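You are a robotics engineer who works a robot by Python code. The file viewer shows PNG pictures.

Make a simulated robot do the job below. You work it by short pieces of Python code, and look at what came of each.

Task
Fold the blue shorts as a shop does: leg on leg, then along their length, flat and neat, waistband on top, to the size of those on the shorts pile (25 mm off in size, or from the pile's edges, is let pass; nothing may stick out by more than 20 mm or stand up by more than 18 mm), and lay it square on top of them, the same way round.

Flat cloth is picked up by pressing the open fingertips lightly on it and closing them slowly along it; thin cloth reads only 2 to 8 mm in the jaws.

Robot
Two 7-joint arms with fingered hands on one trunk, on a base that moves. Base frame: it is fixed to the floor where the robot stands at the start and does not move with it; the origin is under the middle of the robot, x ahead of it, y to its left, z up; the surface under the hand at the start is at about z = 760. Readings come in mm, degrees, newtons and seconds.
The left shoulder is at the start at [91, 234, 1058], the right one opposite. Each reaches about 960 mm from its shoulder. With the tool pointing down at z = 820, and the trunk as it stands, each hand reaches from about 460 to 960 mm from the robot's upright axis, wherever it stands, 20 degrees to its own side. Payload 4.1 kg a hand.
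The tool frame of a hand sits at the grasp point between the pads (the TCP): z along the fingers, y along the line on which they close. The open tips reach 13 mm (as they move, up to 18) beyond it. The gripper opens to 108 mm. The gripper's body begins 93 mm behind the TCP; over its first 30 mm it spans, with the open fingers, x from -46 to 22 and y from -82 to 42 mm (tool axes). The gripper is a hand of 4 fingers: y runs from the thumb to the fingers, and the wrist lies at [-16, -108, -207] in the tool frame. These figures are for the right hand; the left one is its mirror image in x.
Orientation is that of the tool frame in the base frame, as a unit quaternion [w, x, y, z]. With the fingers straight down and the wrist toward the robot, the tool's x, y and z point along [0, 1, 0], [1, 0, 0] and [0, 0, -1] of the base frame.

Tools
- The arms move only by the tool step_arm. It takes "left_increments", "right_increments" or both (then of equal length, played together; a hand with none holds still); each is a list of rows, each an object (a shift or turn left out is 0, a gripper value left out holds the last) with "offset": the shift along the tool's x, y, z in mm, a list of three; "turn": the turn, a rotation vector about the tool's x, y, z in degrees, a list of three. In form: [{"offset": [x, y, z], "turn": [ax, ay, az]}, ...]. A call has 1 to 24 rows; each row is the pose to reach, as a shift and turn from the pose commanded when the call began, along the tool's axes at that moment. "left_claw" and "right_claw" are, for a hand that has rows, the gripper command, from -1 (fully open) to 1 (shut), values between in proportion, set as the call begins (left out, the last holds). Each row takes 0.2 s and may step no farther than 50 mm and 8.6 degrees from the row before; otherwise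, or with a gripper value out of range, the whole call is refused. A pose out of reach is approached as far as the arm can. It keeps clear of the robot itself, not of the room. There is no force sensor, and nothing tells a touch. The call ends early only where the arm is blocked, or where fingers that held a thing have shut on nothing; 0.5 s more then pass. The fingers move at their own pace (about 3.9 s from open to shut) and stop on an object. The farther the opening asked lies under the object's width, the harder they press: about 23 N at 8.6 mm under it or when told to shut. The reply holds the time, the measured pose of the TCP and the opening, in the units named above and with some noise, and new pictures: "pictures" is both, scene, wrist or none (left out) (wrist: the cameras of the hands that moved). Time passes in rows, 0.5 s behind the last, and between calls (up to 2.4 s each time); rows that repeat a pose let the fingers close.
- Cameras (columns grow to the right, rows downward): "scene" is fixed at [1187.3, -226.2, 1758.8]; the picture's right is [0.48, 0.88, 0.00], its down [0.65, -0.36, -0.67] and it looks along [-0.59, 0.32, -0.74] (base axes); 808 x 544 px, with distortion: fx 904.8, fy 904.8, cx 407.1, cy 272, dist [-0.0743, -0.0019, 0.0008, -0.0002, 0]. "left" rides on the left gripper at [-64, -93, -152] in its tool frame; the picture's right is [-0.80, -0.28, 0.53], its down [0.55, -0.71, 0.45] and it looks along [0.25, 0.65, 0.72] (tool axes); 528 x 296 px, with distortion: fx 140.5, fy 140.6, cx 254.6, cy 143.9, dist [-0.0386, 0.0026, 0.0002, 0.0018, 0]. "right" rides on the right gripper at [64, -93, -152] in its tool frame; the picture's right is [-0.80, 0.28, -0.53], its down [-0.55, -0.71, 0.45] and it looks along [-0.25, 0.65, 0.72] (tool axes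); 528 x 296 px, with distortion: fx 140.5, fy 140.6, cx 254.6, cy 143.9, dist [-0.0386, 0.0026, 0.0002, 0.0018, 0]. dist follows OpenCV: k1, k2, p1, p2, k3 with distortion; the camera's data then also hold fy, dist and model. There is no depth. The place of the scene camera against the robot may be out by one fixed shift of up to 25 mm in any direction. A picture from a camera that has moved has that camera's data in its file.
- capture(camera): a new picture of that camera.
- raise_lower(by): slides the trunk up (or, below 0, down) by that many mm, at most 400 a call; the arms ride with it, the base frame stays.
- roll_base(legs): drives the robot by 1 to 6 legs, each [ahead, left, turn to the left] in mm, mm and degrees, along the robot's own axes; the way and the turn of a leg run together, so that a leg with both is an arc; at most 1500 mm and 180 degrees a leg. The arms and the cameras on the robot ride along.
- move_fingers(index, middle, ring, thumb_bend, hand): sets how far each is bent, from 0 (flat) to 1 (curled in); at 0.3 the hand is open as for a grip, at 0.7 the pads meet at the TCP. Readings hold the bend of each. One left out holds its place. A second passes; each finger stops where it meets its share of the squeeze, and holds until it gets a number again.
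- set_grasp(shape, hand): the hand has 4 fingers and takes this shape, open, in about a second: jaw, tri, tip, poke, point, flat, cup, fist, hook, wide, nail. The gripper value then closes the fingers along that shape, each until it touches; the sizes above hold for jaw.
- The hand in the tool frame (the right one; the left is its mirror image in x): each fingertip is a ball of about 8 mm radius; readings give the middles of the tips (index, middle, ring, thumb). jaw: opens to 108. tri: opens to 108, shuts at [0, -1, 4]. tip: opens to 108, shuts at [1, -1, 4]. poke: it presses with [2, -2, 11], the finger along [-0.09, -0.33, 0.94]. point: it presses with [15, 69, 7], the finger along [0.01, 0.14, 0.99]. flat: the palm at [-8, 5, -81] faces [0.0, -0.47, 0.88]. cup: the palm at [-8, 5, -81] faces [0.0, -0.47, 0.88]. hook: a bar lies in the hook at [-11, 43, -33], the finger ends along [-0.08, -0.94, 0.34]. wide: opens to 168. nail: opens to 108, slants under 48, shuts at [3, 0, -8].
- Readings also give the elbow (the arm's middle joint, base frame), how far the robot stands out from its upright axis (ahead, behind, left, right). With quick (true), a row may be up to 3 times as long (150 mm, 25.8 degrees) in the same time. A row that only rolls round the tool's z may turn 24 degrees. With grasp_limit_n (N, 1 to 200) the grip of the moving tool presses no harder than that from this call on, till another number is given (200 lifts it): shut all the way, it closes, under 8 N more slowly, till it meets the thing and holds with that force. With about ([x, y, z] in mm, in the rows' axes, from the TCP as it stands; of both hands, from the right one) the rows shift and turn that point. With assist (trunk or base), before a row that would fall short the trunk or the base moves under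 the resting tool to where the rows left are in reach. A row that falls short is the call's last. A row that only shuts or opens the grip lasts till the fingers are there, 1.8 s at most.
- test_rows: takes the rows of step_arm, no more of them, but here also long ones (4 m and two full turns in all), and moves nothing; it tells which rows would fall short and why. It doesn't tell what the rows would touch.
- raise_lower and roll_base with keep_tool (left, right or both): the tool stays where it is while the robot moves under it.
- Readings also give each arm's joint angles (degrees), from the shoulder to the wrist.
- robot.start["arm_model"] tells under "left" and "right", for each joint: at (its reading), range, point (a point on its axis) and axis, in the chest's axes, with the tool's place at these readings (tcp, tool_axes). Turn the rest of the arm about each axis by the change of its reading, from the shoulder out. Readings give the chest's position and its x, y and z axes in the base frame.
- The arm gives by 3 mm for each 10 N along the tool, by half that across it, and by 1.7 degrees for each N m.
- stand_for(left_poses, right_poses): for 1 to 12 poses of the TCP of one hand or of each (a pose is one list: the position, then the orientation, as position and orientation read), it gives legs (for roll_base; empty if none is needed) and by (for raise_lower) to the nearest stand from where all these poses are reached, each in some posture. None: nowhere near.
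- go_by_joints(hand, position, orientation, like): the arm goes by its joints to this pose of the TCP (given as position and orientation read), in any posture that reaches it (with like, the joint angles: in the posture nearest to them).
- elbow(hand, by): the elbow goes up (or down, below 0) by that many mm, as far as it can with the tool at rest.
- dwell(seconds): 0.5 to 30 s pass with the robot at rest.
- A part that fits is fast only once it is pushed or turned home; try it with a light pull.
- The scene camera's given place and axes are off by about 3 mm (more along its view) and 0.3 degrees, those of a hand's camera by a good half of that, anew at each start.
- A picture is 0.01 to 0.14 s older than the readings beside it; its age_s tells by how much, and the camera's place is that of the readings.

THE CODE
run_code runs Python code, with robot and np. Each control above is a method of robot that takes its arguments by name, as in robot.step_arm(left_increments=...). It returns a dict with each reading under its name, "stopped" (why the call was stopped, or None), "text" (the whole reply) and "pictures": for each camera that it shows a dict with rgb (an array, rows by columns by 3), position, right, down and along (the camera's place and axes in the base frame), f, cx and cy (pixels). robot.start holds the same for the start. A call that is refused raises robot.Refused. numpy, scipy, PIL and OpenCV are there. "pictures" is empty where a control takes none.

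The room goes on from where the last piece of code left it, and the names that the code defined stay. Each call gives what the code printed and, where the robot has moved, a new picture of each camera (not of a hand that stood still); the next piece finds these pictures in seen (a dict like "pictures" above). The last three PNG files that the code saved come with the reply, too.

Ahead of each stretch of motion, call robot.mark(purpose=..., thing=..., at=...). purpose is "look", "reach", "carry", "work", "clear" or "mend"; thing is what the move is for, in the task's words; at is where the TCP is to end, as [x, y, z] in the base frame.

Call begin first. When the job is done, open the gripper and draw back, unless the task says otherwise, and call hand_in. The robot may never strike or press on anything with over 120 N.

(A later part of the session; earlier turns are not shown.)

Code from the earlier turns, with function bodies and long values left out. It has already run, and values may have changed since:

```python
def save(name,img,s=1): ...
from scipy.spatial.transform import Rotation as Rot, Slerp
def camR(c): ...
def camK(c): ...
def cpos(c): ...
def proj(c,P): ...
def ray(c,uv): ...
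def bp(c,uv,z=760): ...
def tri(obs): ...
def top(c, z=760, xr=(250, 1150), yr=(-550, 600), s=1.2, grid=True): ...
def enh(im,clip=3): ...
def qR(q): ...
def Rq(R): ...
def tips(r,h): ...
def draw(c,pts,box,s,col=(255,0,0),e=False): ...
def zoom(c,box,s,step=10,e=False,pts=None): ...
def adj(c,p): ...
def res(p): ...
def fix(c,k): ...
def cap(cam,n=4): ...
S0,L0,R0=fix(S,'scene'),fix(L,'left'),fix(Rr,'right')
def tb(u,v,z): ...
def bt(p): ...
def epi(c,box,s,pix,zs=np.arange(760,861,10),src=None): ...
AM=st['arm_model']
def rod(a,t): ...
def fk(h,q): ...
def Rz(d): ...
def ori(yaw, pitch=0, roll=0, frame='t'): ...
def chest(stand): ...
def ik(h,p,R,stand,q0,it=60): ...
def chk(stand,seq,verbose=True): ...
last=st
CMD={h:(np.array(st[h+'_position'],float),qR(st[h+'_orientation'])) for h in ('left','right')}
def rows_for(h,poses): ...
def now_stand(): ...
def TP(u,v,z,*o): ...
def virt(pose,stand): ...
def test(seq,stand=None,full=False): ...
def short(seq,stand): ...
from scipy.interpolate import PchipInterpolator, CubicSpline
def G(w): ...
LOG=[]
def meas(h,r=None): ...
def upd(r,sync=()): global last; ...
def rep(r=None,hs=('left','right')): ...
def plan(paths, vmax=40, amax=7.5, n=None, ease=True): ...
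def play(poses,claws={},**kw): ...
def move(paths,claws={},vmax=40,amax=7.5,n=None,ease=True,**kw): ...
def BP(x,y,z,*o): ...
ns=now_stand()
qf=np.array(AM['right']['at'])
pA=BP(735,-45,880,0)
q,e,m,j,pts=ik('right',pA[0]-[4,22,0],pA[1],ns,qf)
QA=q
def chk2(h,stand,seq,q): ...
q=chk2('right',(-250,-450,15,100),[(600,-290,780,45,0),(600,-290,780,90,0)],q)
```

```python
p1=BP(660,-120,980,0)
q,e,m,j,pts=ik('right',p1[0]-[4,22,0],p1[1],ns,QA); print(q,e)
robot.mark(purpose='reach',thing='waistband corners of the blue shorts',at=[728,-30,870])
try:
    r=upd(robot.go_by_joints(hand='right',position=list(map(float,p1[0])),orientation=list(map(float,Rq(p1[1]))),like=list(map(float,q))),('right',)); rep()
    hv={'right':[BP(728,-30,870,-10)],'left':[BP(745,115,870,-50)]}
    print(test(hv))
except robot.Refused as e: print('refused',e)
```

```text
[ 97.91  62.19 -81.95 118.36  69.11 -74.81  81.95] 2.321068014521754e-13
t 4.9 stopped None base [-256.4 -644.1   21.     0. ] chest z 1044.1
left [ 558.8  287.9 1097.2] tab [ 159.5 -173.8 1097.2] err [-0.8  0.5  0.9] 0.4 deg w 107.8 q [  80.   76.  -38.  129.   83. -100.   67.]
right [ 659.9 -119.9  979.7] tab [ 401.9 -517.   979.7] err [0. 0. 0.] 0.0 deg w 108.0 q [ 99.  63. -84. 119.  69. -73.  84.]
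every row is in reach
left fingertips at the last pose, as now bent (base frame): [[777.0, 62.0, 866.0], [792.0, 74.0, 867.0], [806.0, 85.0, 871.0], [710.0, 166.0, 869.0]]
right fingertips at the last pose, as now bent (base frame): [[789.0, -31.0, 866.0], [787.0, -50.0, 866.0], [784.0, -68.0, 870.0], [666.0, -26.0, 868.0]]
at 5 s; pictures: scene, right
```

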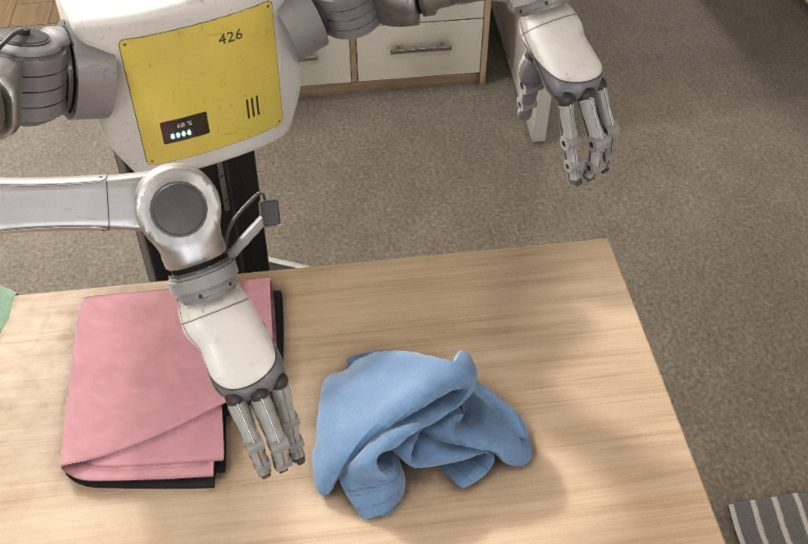

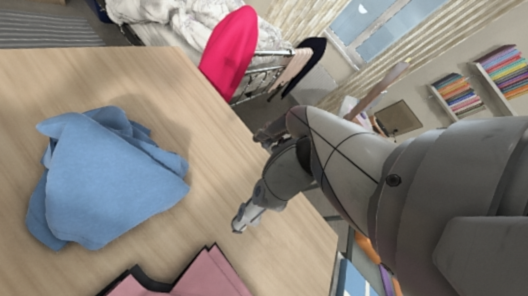

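```python
S1=cap('scene'); R1=cap('right')
r=move(hv,{'left':G(46),'right':G(46)},vmax=36); rep()
print(r['left_fingertips'],r['right_fingertips'])
S2=cap('scene'); R2=cap('right'); L2=cap('left')
save('a.png',zoom(R1,(15,90,205,260),7,e=True))
save('b.png',zoom(R2,(0,60,330,296),4,20,e=True)); save('c.png',zoom(L2,(200,60,528,296),4,20,e=True))
```

```text
t 8.5 stopped None base [-256.4 -644.1   21.     0. ] chest z 1044.5
left [744.6 115.2 870.8] tab [ 395.4 -267.2  870.8] err [-0.4  0.2  0.8] 0.5 deg w 46.0 q [ 70.  43. -51.  92.  74. -68.   8.]
right [728.1 -30.1 869.8] tab [ 432.8 -408.6  869.8] err [ 0.1 -0.1 -0.2] 0.6 deg w 47.0 q [ 93.  42. -90. 101.  59. -74.  97.]
[[-9.0, 30.9, 4.8], [10.0, 30.7, 3.4], [26.5, 31.8, -1.0], [2.0, -30.7, 3.2]] [[9.0, 31.6, 3.6], [-10.4, 31.1, 4.1], [-26.0, 32.0, -0.1], [-3.6, -32.1, 2.8]]
at 8 s; pictures: scene, right, left, a.png, b.png, c.png
```

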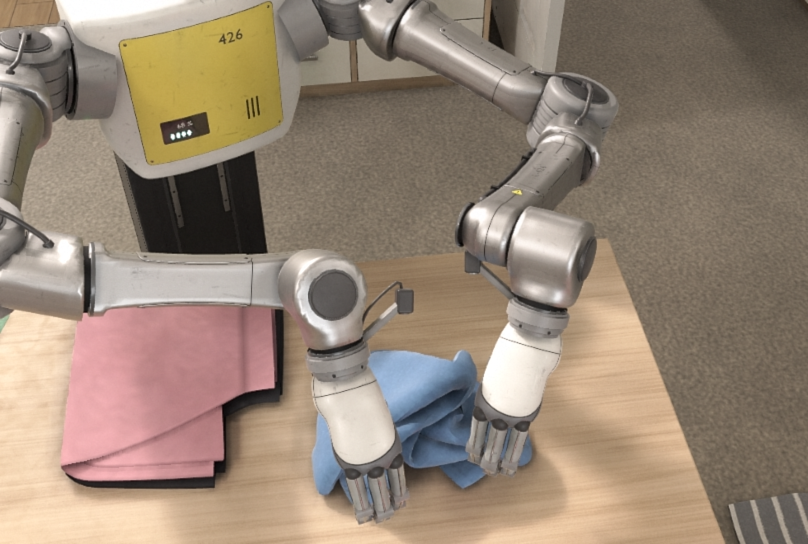

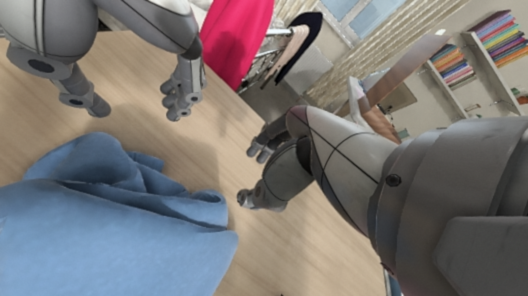

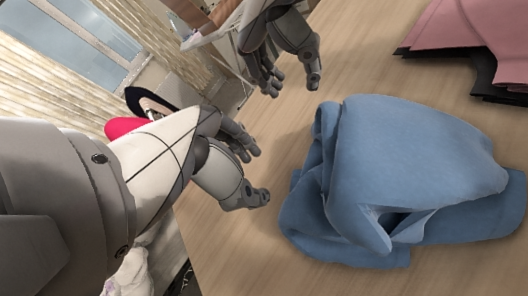

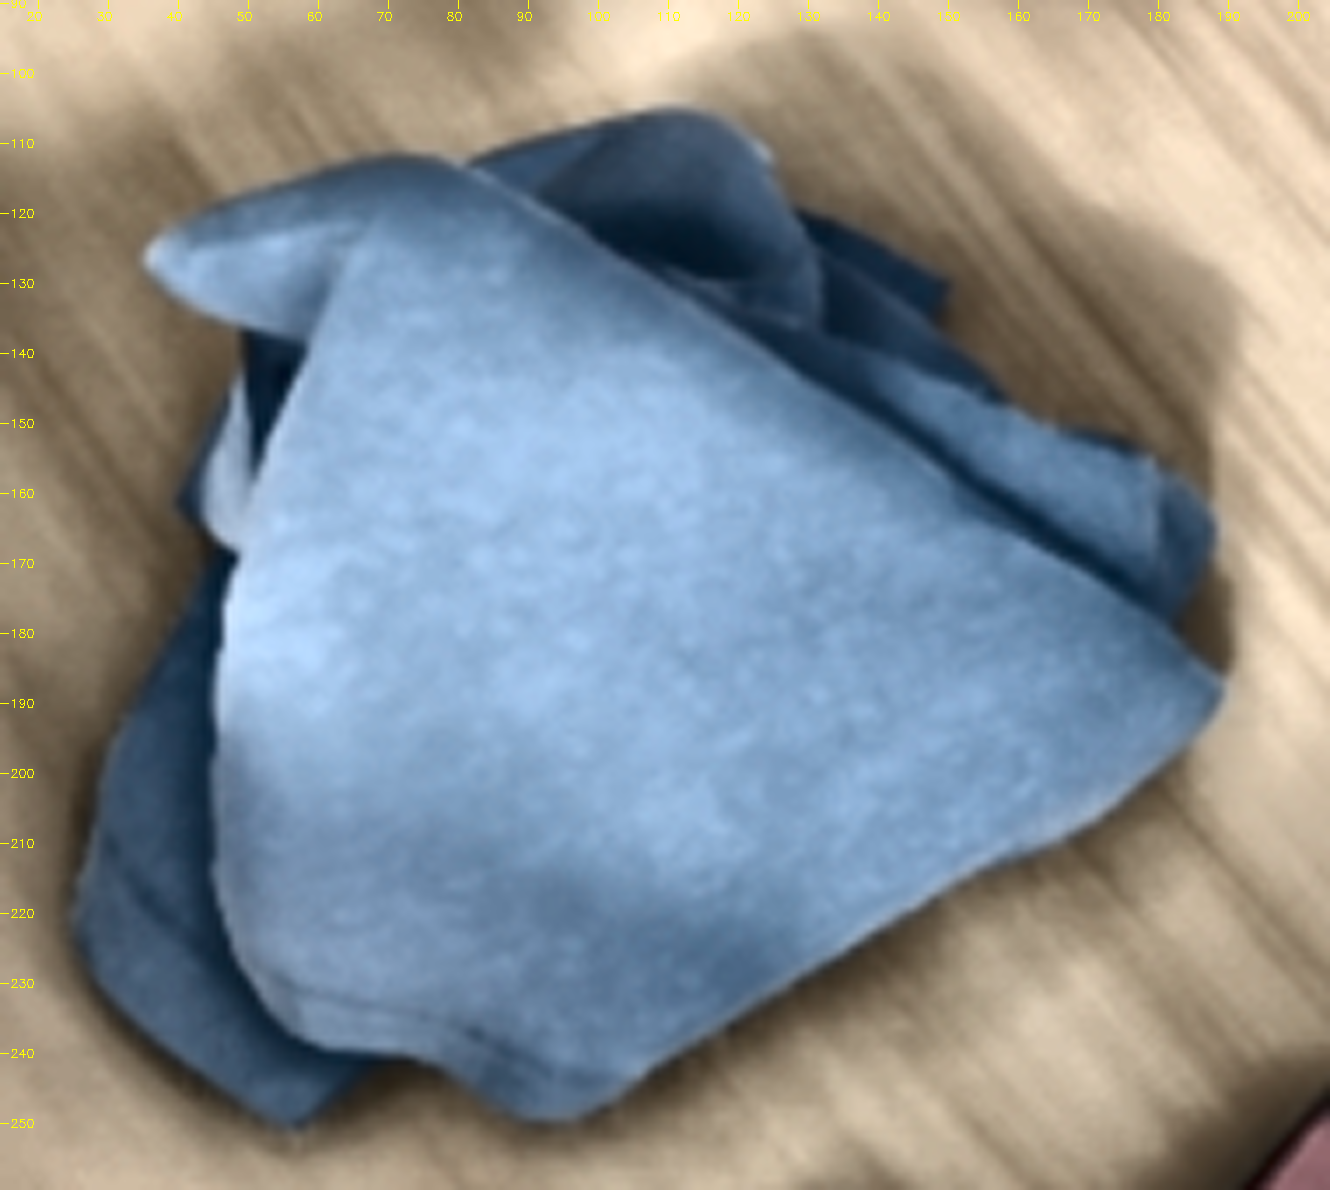

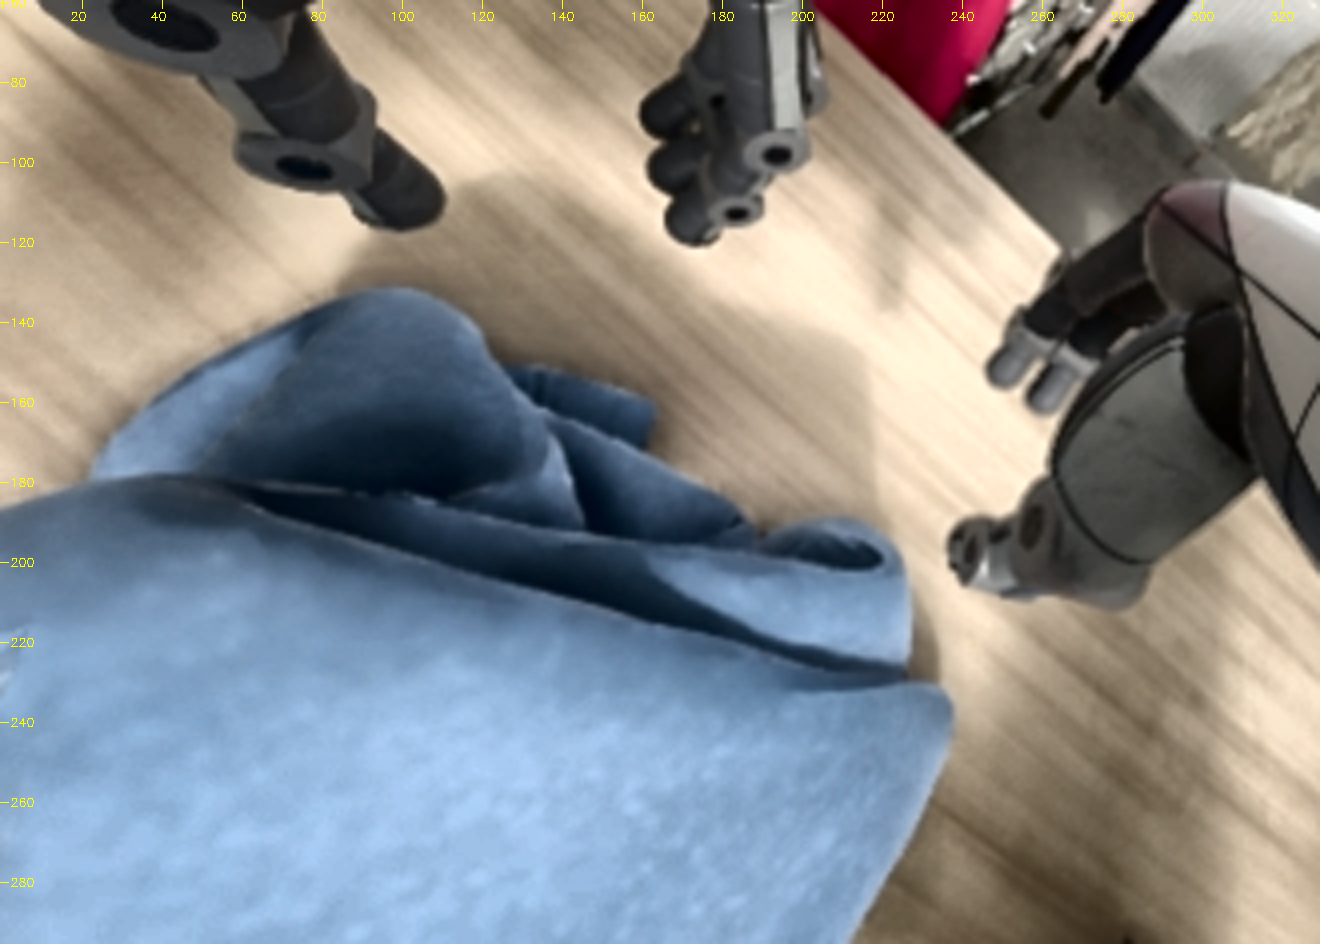

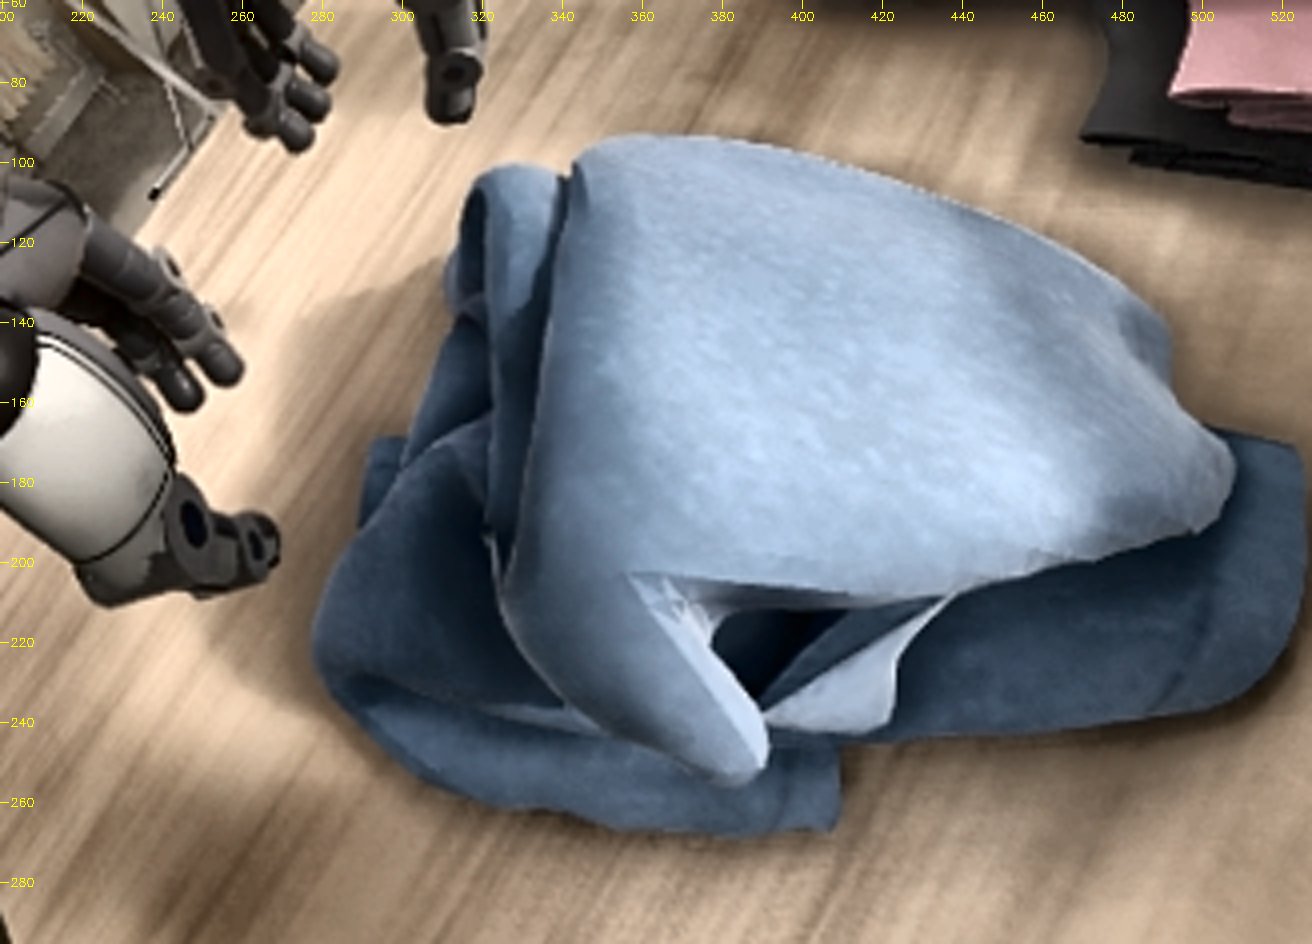

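```python
print(tri([(S0,(462.5,487.8)),(R2,(163.5,159.5)),(L2,(292.5,168.8)),(R1,(150.1,129.6))]))
print(tri([(S0,(346.5,357.8)),(R1,(57,250.5)),(L2,(524,171))]))
pix=[(412,467),(440,464),(460,460.5),(475,454),(487,451),(485,475),(494,457)]
save('a.png',epi(R2,(110,125,240,235),9,pix,np.arange(760,821,10)))
save('b.png',epi(L2,(270,95,350,235),8,pix,np.arange(760,821,10)))
pix=[(365,519),(347,492),(390,511),(405,483),(349,466),(376,462),(388,476)]
save('c.png',np.hstack([epi(R2,(175,160,250,245),10,pix,np.arange(760,841,10)),epi(L2,(285,75,360,160),10,pix,np.arange(760,841,10))]))
```

```text
(array([737.73,  80.09, 774.21]), [np.float64(1.0), np.float64(0.8), np.float64(1.6), np.float64(1.4)])
(array([493.28,  45.4 , 770.29]), [np.float64(0.5), np.float64(1.1), np.float64(0.9)])
at 8 s; pictures: a.png, b.png, c.png
```

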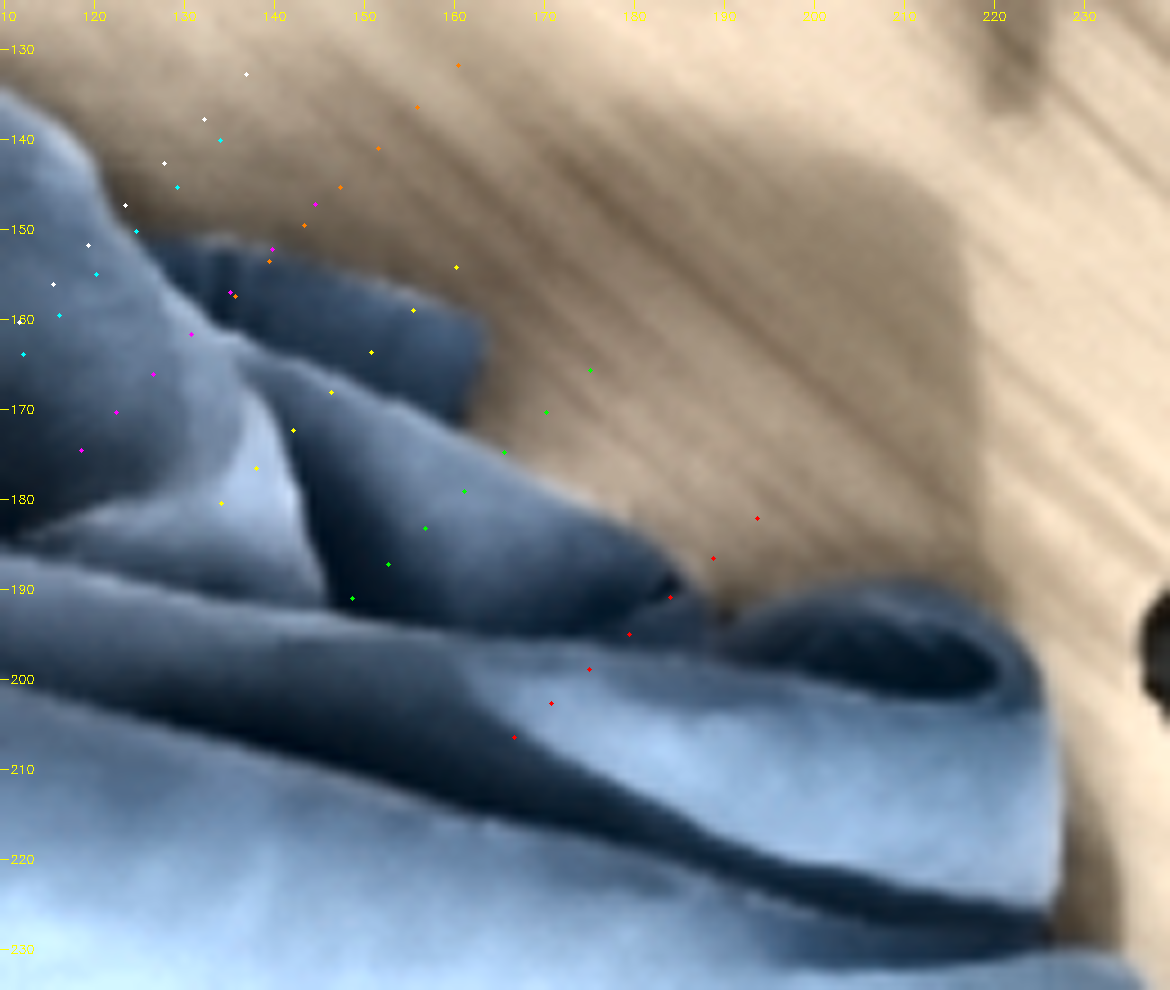

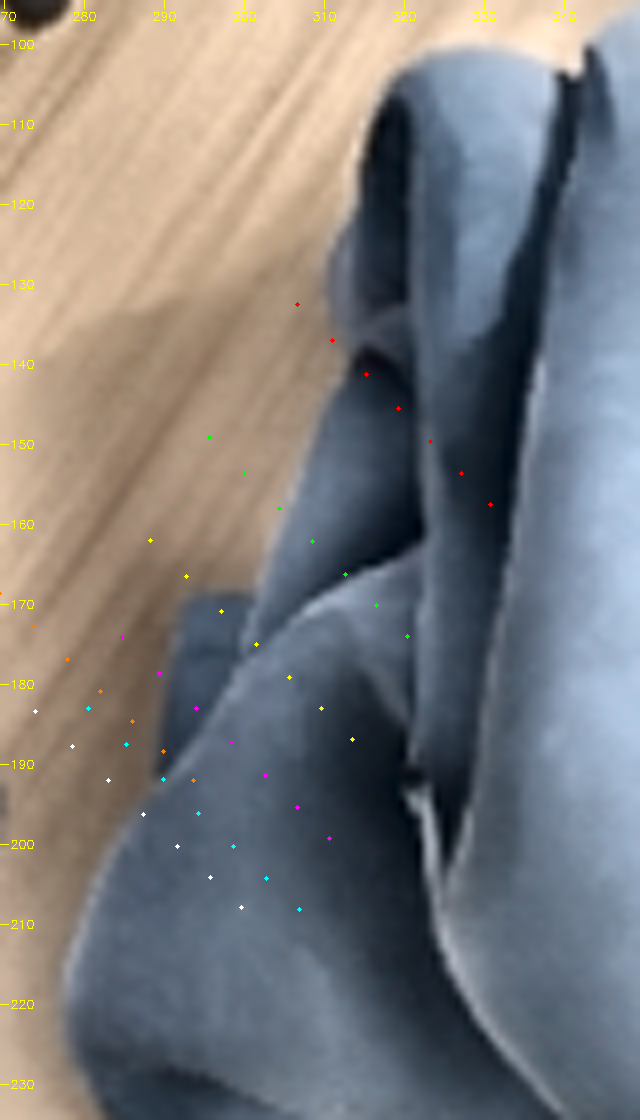

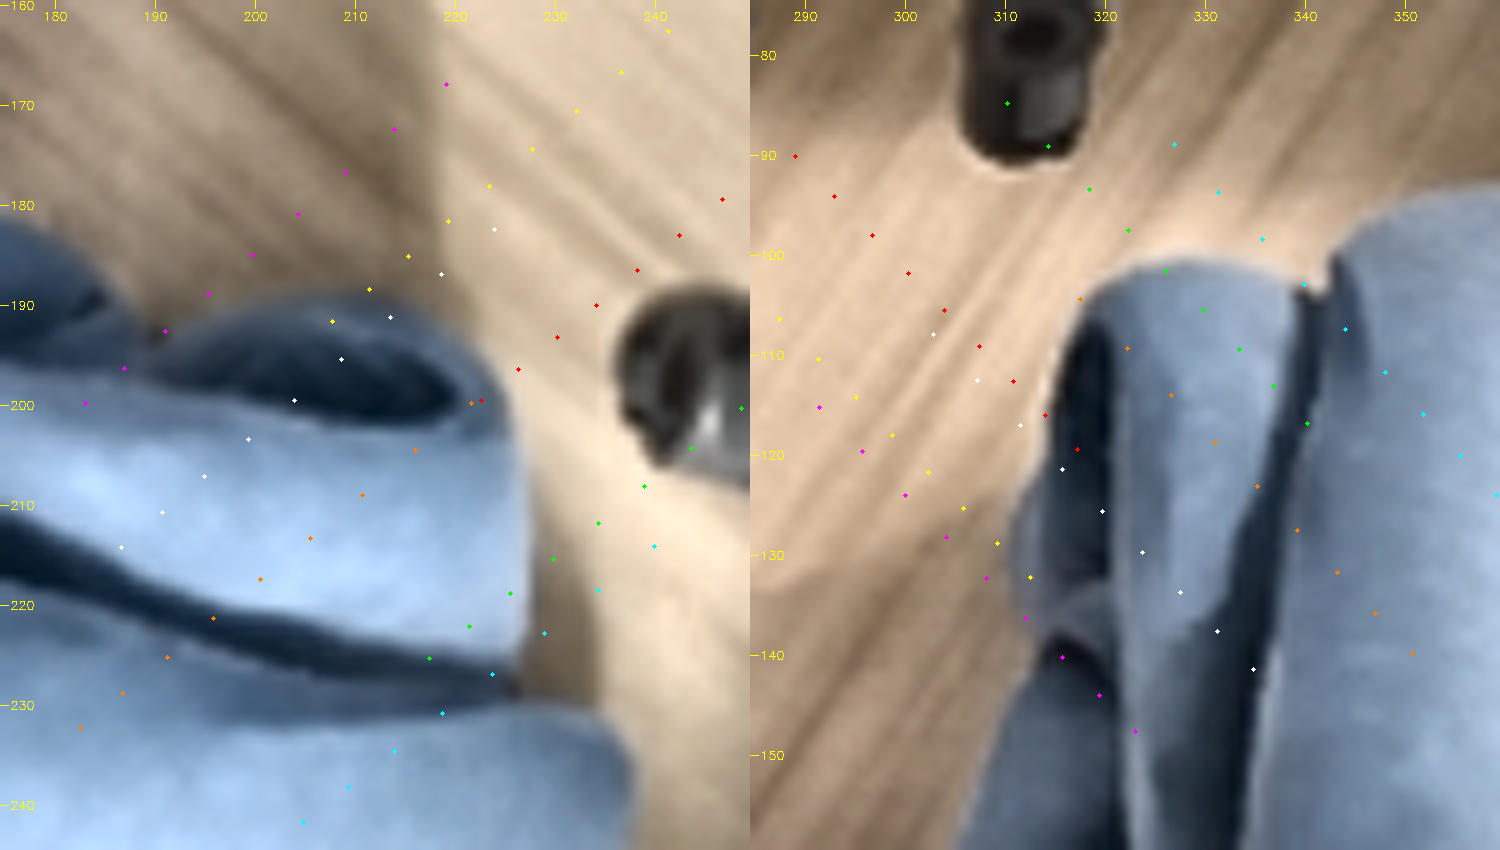

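```python
robot.mark(purpose='reach',thing='waistband corners of the blue shorts',at=[725,-28,777])
pa={'right':[BP(738,-28,815,-10),BP(726,-28,793,-10),BP(725,-28,778,-10)],
    'left':[BP(742,84,815,-70),BP(738,84,790,-70),BP(730,84,778,-70)]}
print(test(pa))
if 'every row' in test(pa):
    r=move(pa,vmax=12,amax=6); rep(); print(r['left_fingertips'],r['right_fingertips'])
    S3=cap('scene'); R3=cap('right'); L3=cap('left')
    save('a.png',zoom(S3,(310,400,540,544),6,20,e=True))
    save('b.png',zoom(R3,(60,90,330,296),5,20,e=True)); save('c.png',zoom(L3,(190,60,460,296),4,20,e=True))
```

```text
every row is in reach
left fingertips at the last pose, as now bent (base frame): [[732.0, 52.0, 773.0], [750.0, 58.0, 774.0], [766.0, 63.0, 778.0], [722.0, 114.0, 775.0]]
right fingertips at the last pose, as now bent (base frame): [[757.0, -24.0, 774.0], [754.0, -43.0, 774.0], [752.0, -60.0, 778.0], [693.0, -25.0, 775.0]]
t 11.2 stopped None base [-256.4 -644.1   21.     0. ] chest z 1044.5
left [729.7  83.3 779.1] tab [ 393.1 -302.4  779.1] err [-0.3 -0.7  1.1] 0.2 deg w 46.0 q [ 66.  38. -53.  84.  83. -65. -18.]
right [724.8 -28.3 778.7] tab [ 429.1 -408.1  778.7] err [-0.2 -0.3  0.7] 0.3 deg w 46.5 q [ 87.  38. -94.  98.  50. -70. 102.]
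[[-9.0, 30.9, 4.8], [10.0, 30.7, 3.4], [26.5, 31.8, -1.0], [2.0, -30.7, 3.2]] [[9.0, 31.6, 3.6], [-10.4, 31.1, 4.1], [-26.0, 32.0, -0.1], [-2.8, -31.4, 3.7]]
at 11 s; pictures: scene, right, left, a.png, b.png, c.png
```

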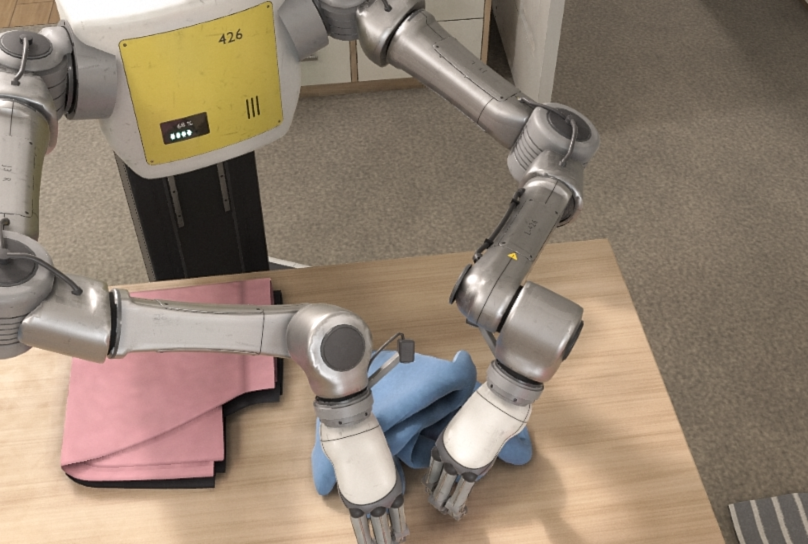

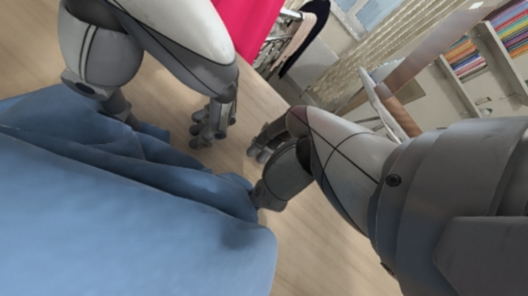

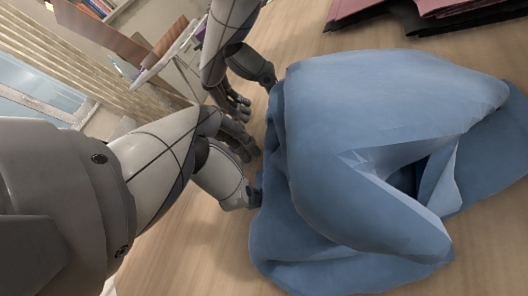

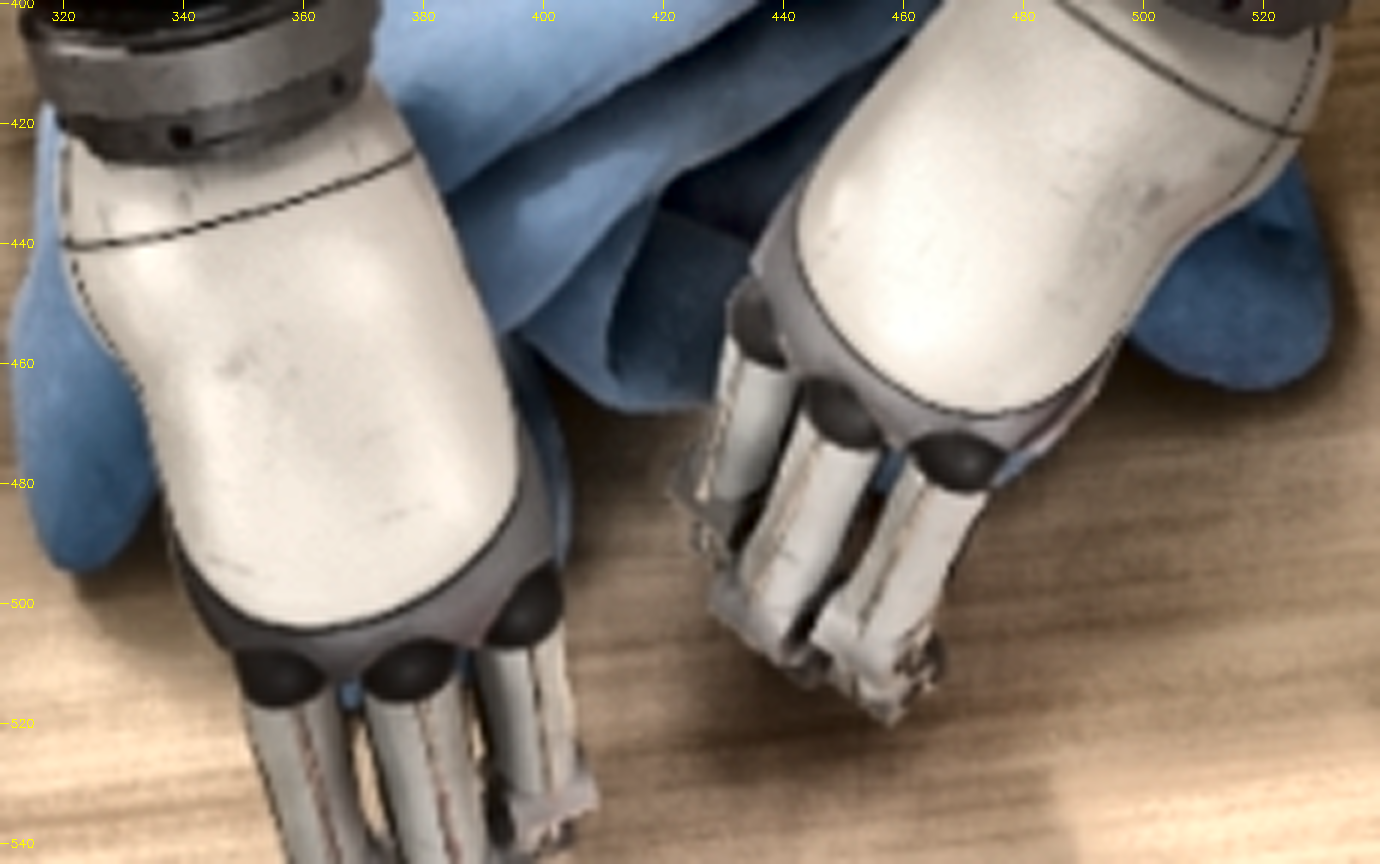

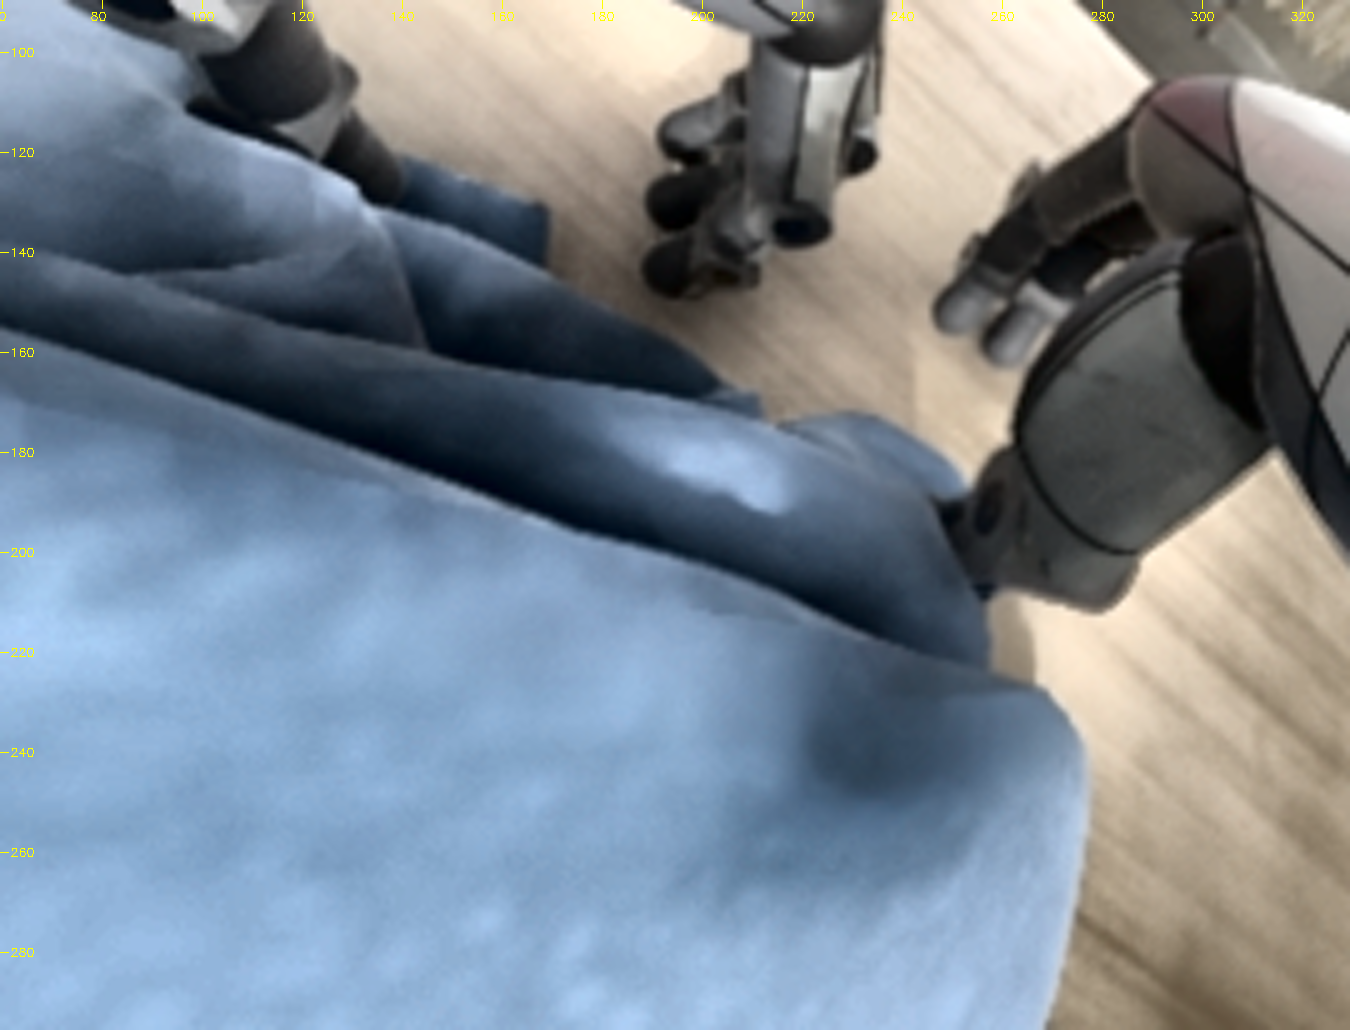

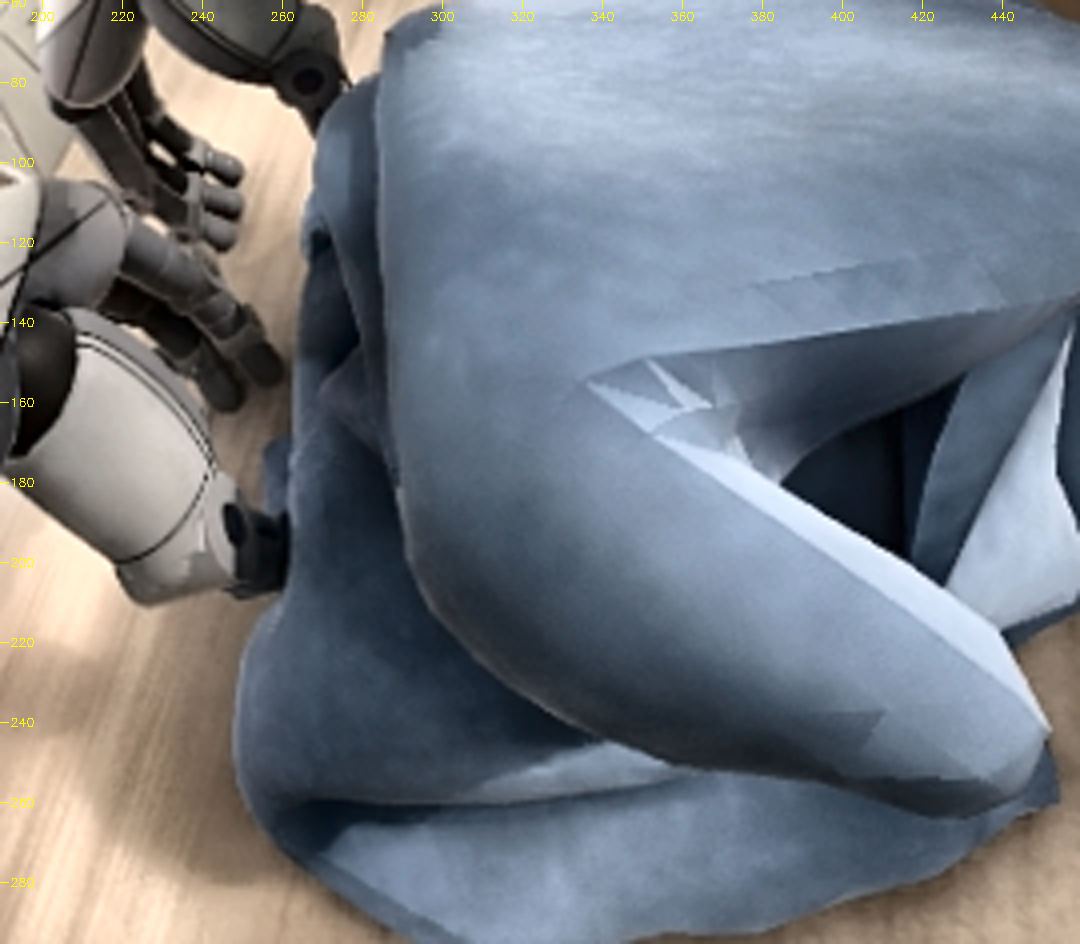

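```python
for px in [(252,187),(243,178),(230,172),(217,175),(168.5,130.5),(140,121)]:
    print(px,[bp(R3,px,z).round(0) for z in (763,775,790,805)])
for px in [(256,170),(255,185),(264.5,115),(268,100)]:
    print('L',px,[bp(L3,px,z).round(0) for z in (763,775,790,805)])
print(tips(last,'right'),tips(last,'left'))
tp=np.vstack([tips(last,'right'),tips(last,'left')])
save('a.png',zoom(R3,(120,100,300,230),8,10,e=True,pts=tp)); save('b.png',zoom(L3,(215,60,300,220),7,10,e=True,pts=tp))
save('c.png',zoom(S3,(330,440,480,544),9,10,e=False,pts=tp))
```

```text
(252, 187) [array([713., -43., 763.]), array([708., -36., 775.]), array([702., -28., 790.]), array([696., -20., 805.])]
(243, 178) [array([721., -27., 763.]), array([715., -21., 775.]), array([709., -14., 790.]), array([702.,  -7., 805.])]
(230, 172) [array([722.,  -6., 763.]), array([717.,  -2., 775.]), array([710.,   3., 790.]), array([703.,   8., 805.])]
(217, 175) [array([712.,  10., 763.]), array([707.,  13., 775.]), array([701.,  16., 790.]), array([695.,  20., 805.])]
(168.5, 130.5) [array([743.,  84., 763.]), array([736.,  82., 775.]), array([727.,  79., 790.]), array([718.,  76., 805.])]
(140, 121) [array([739., 114., 763.]), array([732., 110., 775.]), array([724., 104., 790.]), array([715.,  99., 805.])]
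L (256, 170) [array([740.,  74., 763.]), array([733.,  79., 775.]), array([724.,  86., 790.]), array([714.,  93., 805.])]
L (255, 185) [array([742.,  96., 763.]), array([734., 100., 775.]), array([725., 104., 790.]), array([716., 109., 805.])]
L (264.5, 115) [array([723., -27., 763.]), array([717., -14., 775.]), array([709.,   1., 790.]), array([701.,  17., 805.])]
L (268, 100) [array([714., -61., 763.]), array([709., -46., 775.]), array([702., -27., 790.]), array([695.,  -9., 805.])]
[[757.48 -24.93 775.06]
 [753.63 -43.95 774.67]
 [751.81 -59.45 778.96]
 [693.39 -25.64 775.  ]] [[731.88  51.2  774.24]
 [749.65  57.93 775.61]
 [765.53  62.57 779.98]
 [721.   112.82 775.97]]
at 11 s; pictures: a.png, b.png, c.png
```

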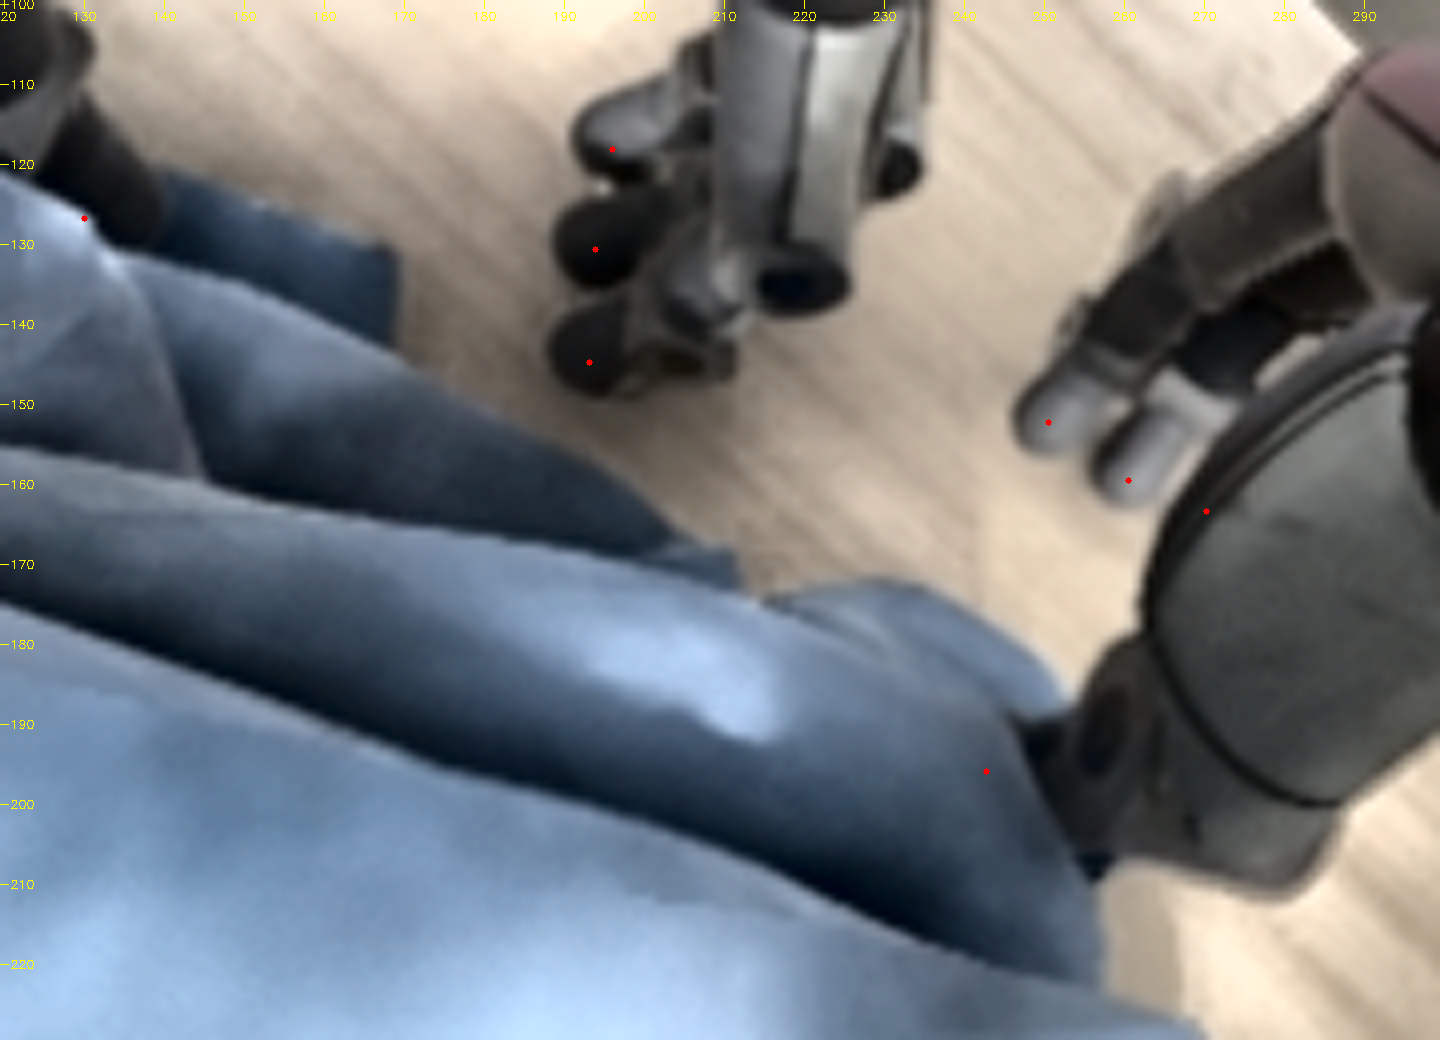

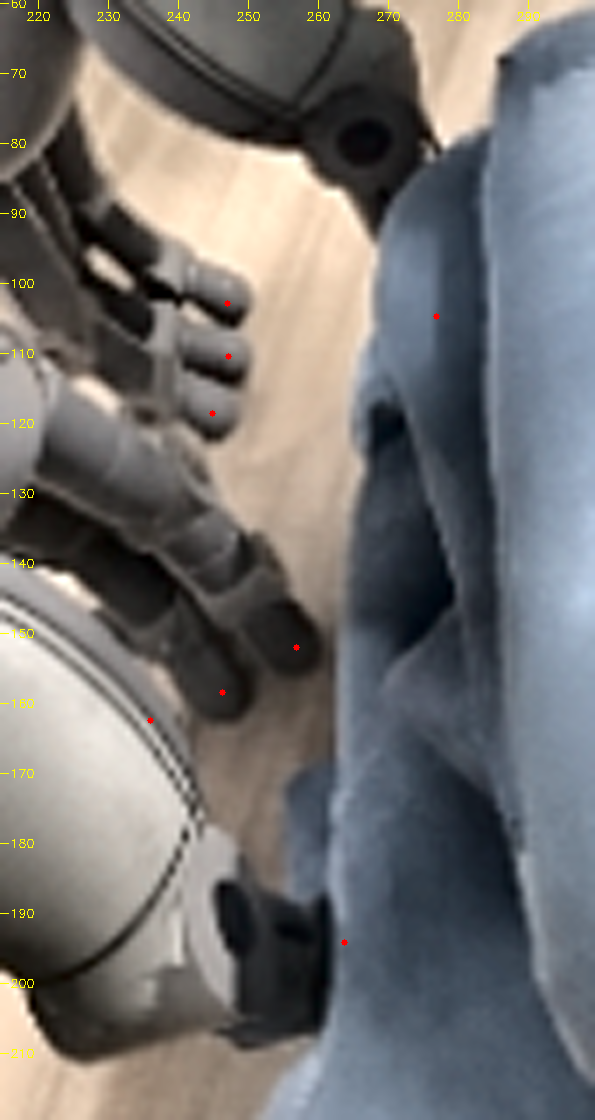

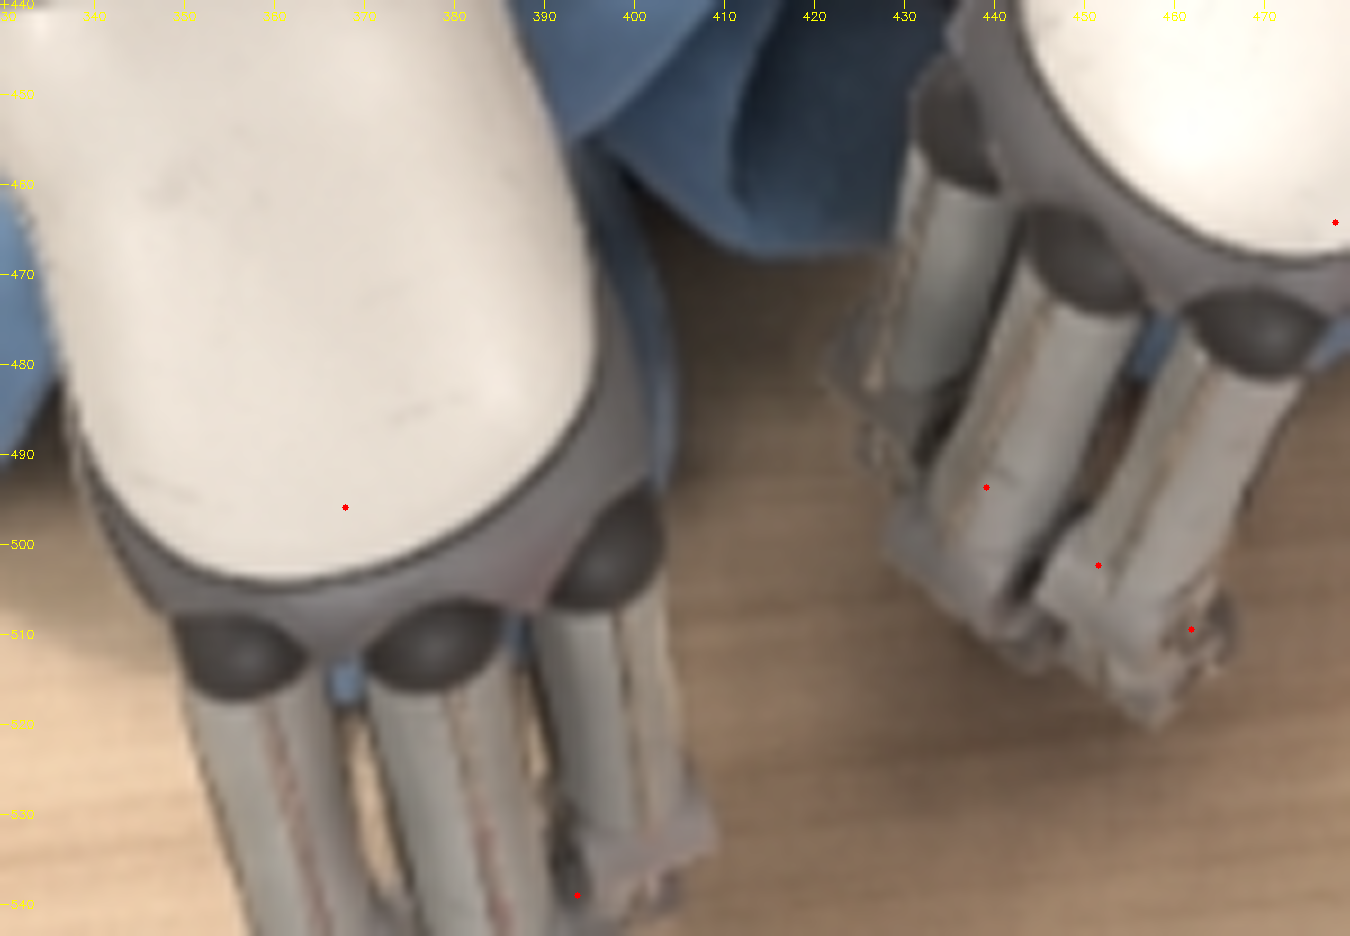

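```python
robot.mark(purpose='reach',thing='waistband corners of the blue shorts',at=[710,-26,771])
r=move({'right':[BP(720,-27,771,-10)],'left':[BP(726,85,771,-70)]},n=2,ease=False); rep(); print(r['left_fingertips'],r['right_fingertips'])
R4=cap('right',2); L4=cap('left',2)
tp=np.vstack([tips(last,'right'),tips(last,'left')])
save('a.png',zoom(R4,(120,100,300,230),6,10,e=True,pts=tp)); save('b.png',zoom(L4,(215,60,300,220),5,10,e=True,pts=tp))
```

```text
t 12.0 stopped None base [-256.4 -644.1   21.     0. ] chest z 1044.8
left [726.   84.3 774.2] tab [ 389.3 -302.8  774.2] err [ 0.  -0.7  3.2] 0.3 deg w 46.0 q [ 65.  38. -54.  85.  82. -64. -17.]
right [720.5 -27.7 776.1] tab [ 424.8 -409.1  776.1] err [ 0.5 -0.7  5.1] 0.2 deg w 46.0 q [ 86.  38. -94.  99.  50. -71. 103.]
[[-9.0, 30.9, 4.8], [10.0, 30.7, 3.4], [26.5, 31.8, -1.0], [2.0, -30.7, 3.2]] [[9.0, 31.6, 3.6], [-10.4, 31.1, 4.1], [-26.0, 32.0, -0.1], [-2.5, -27.9, 2.1]]
at 12 s; pictures: scene, right, left, a.png, b.png
```

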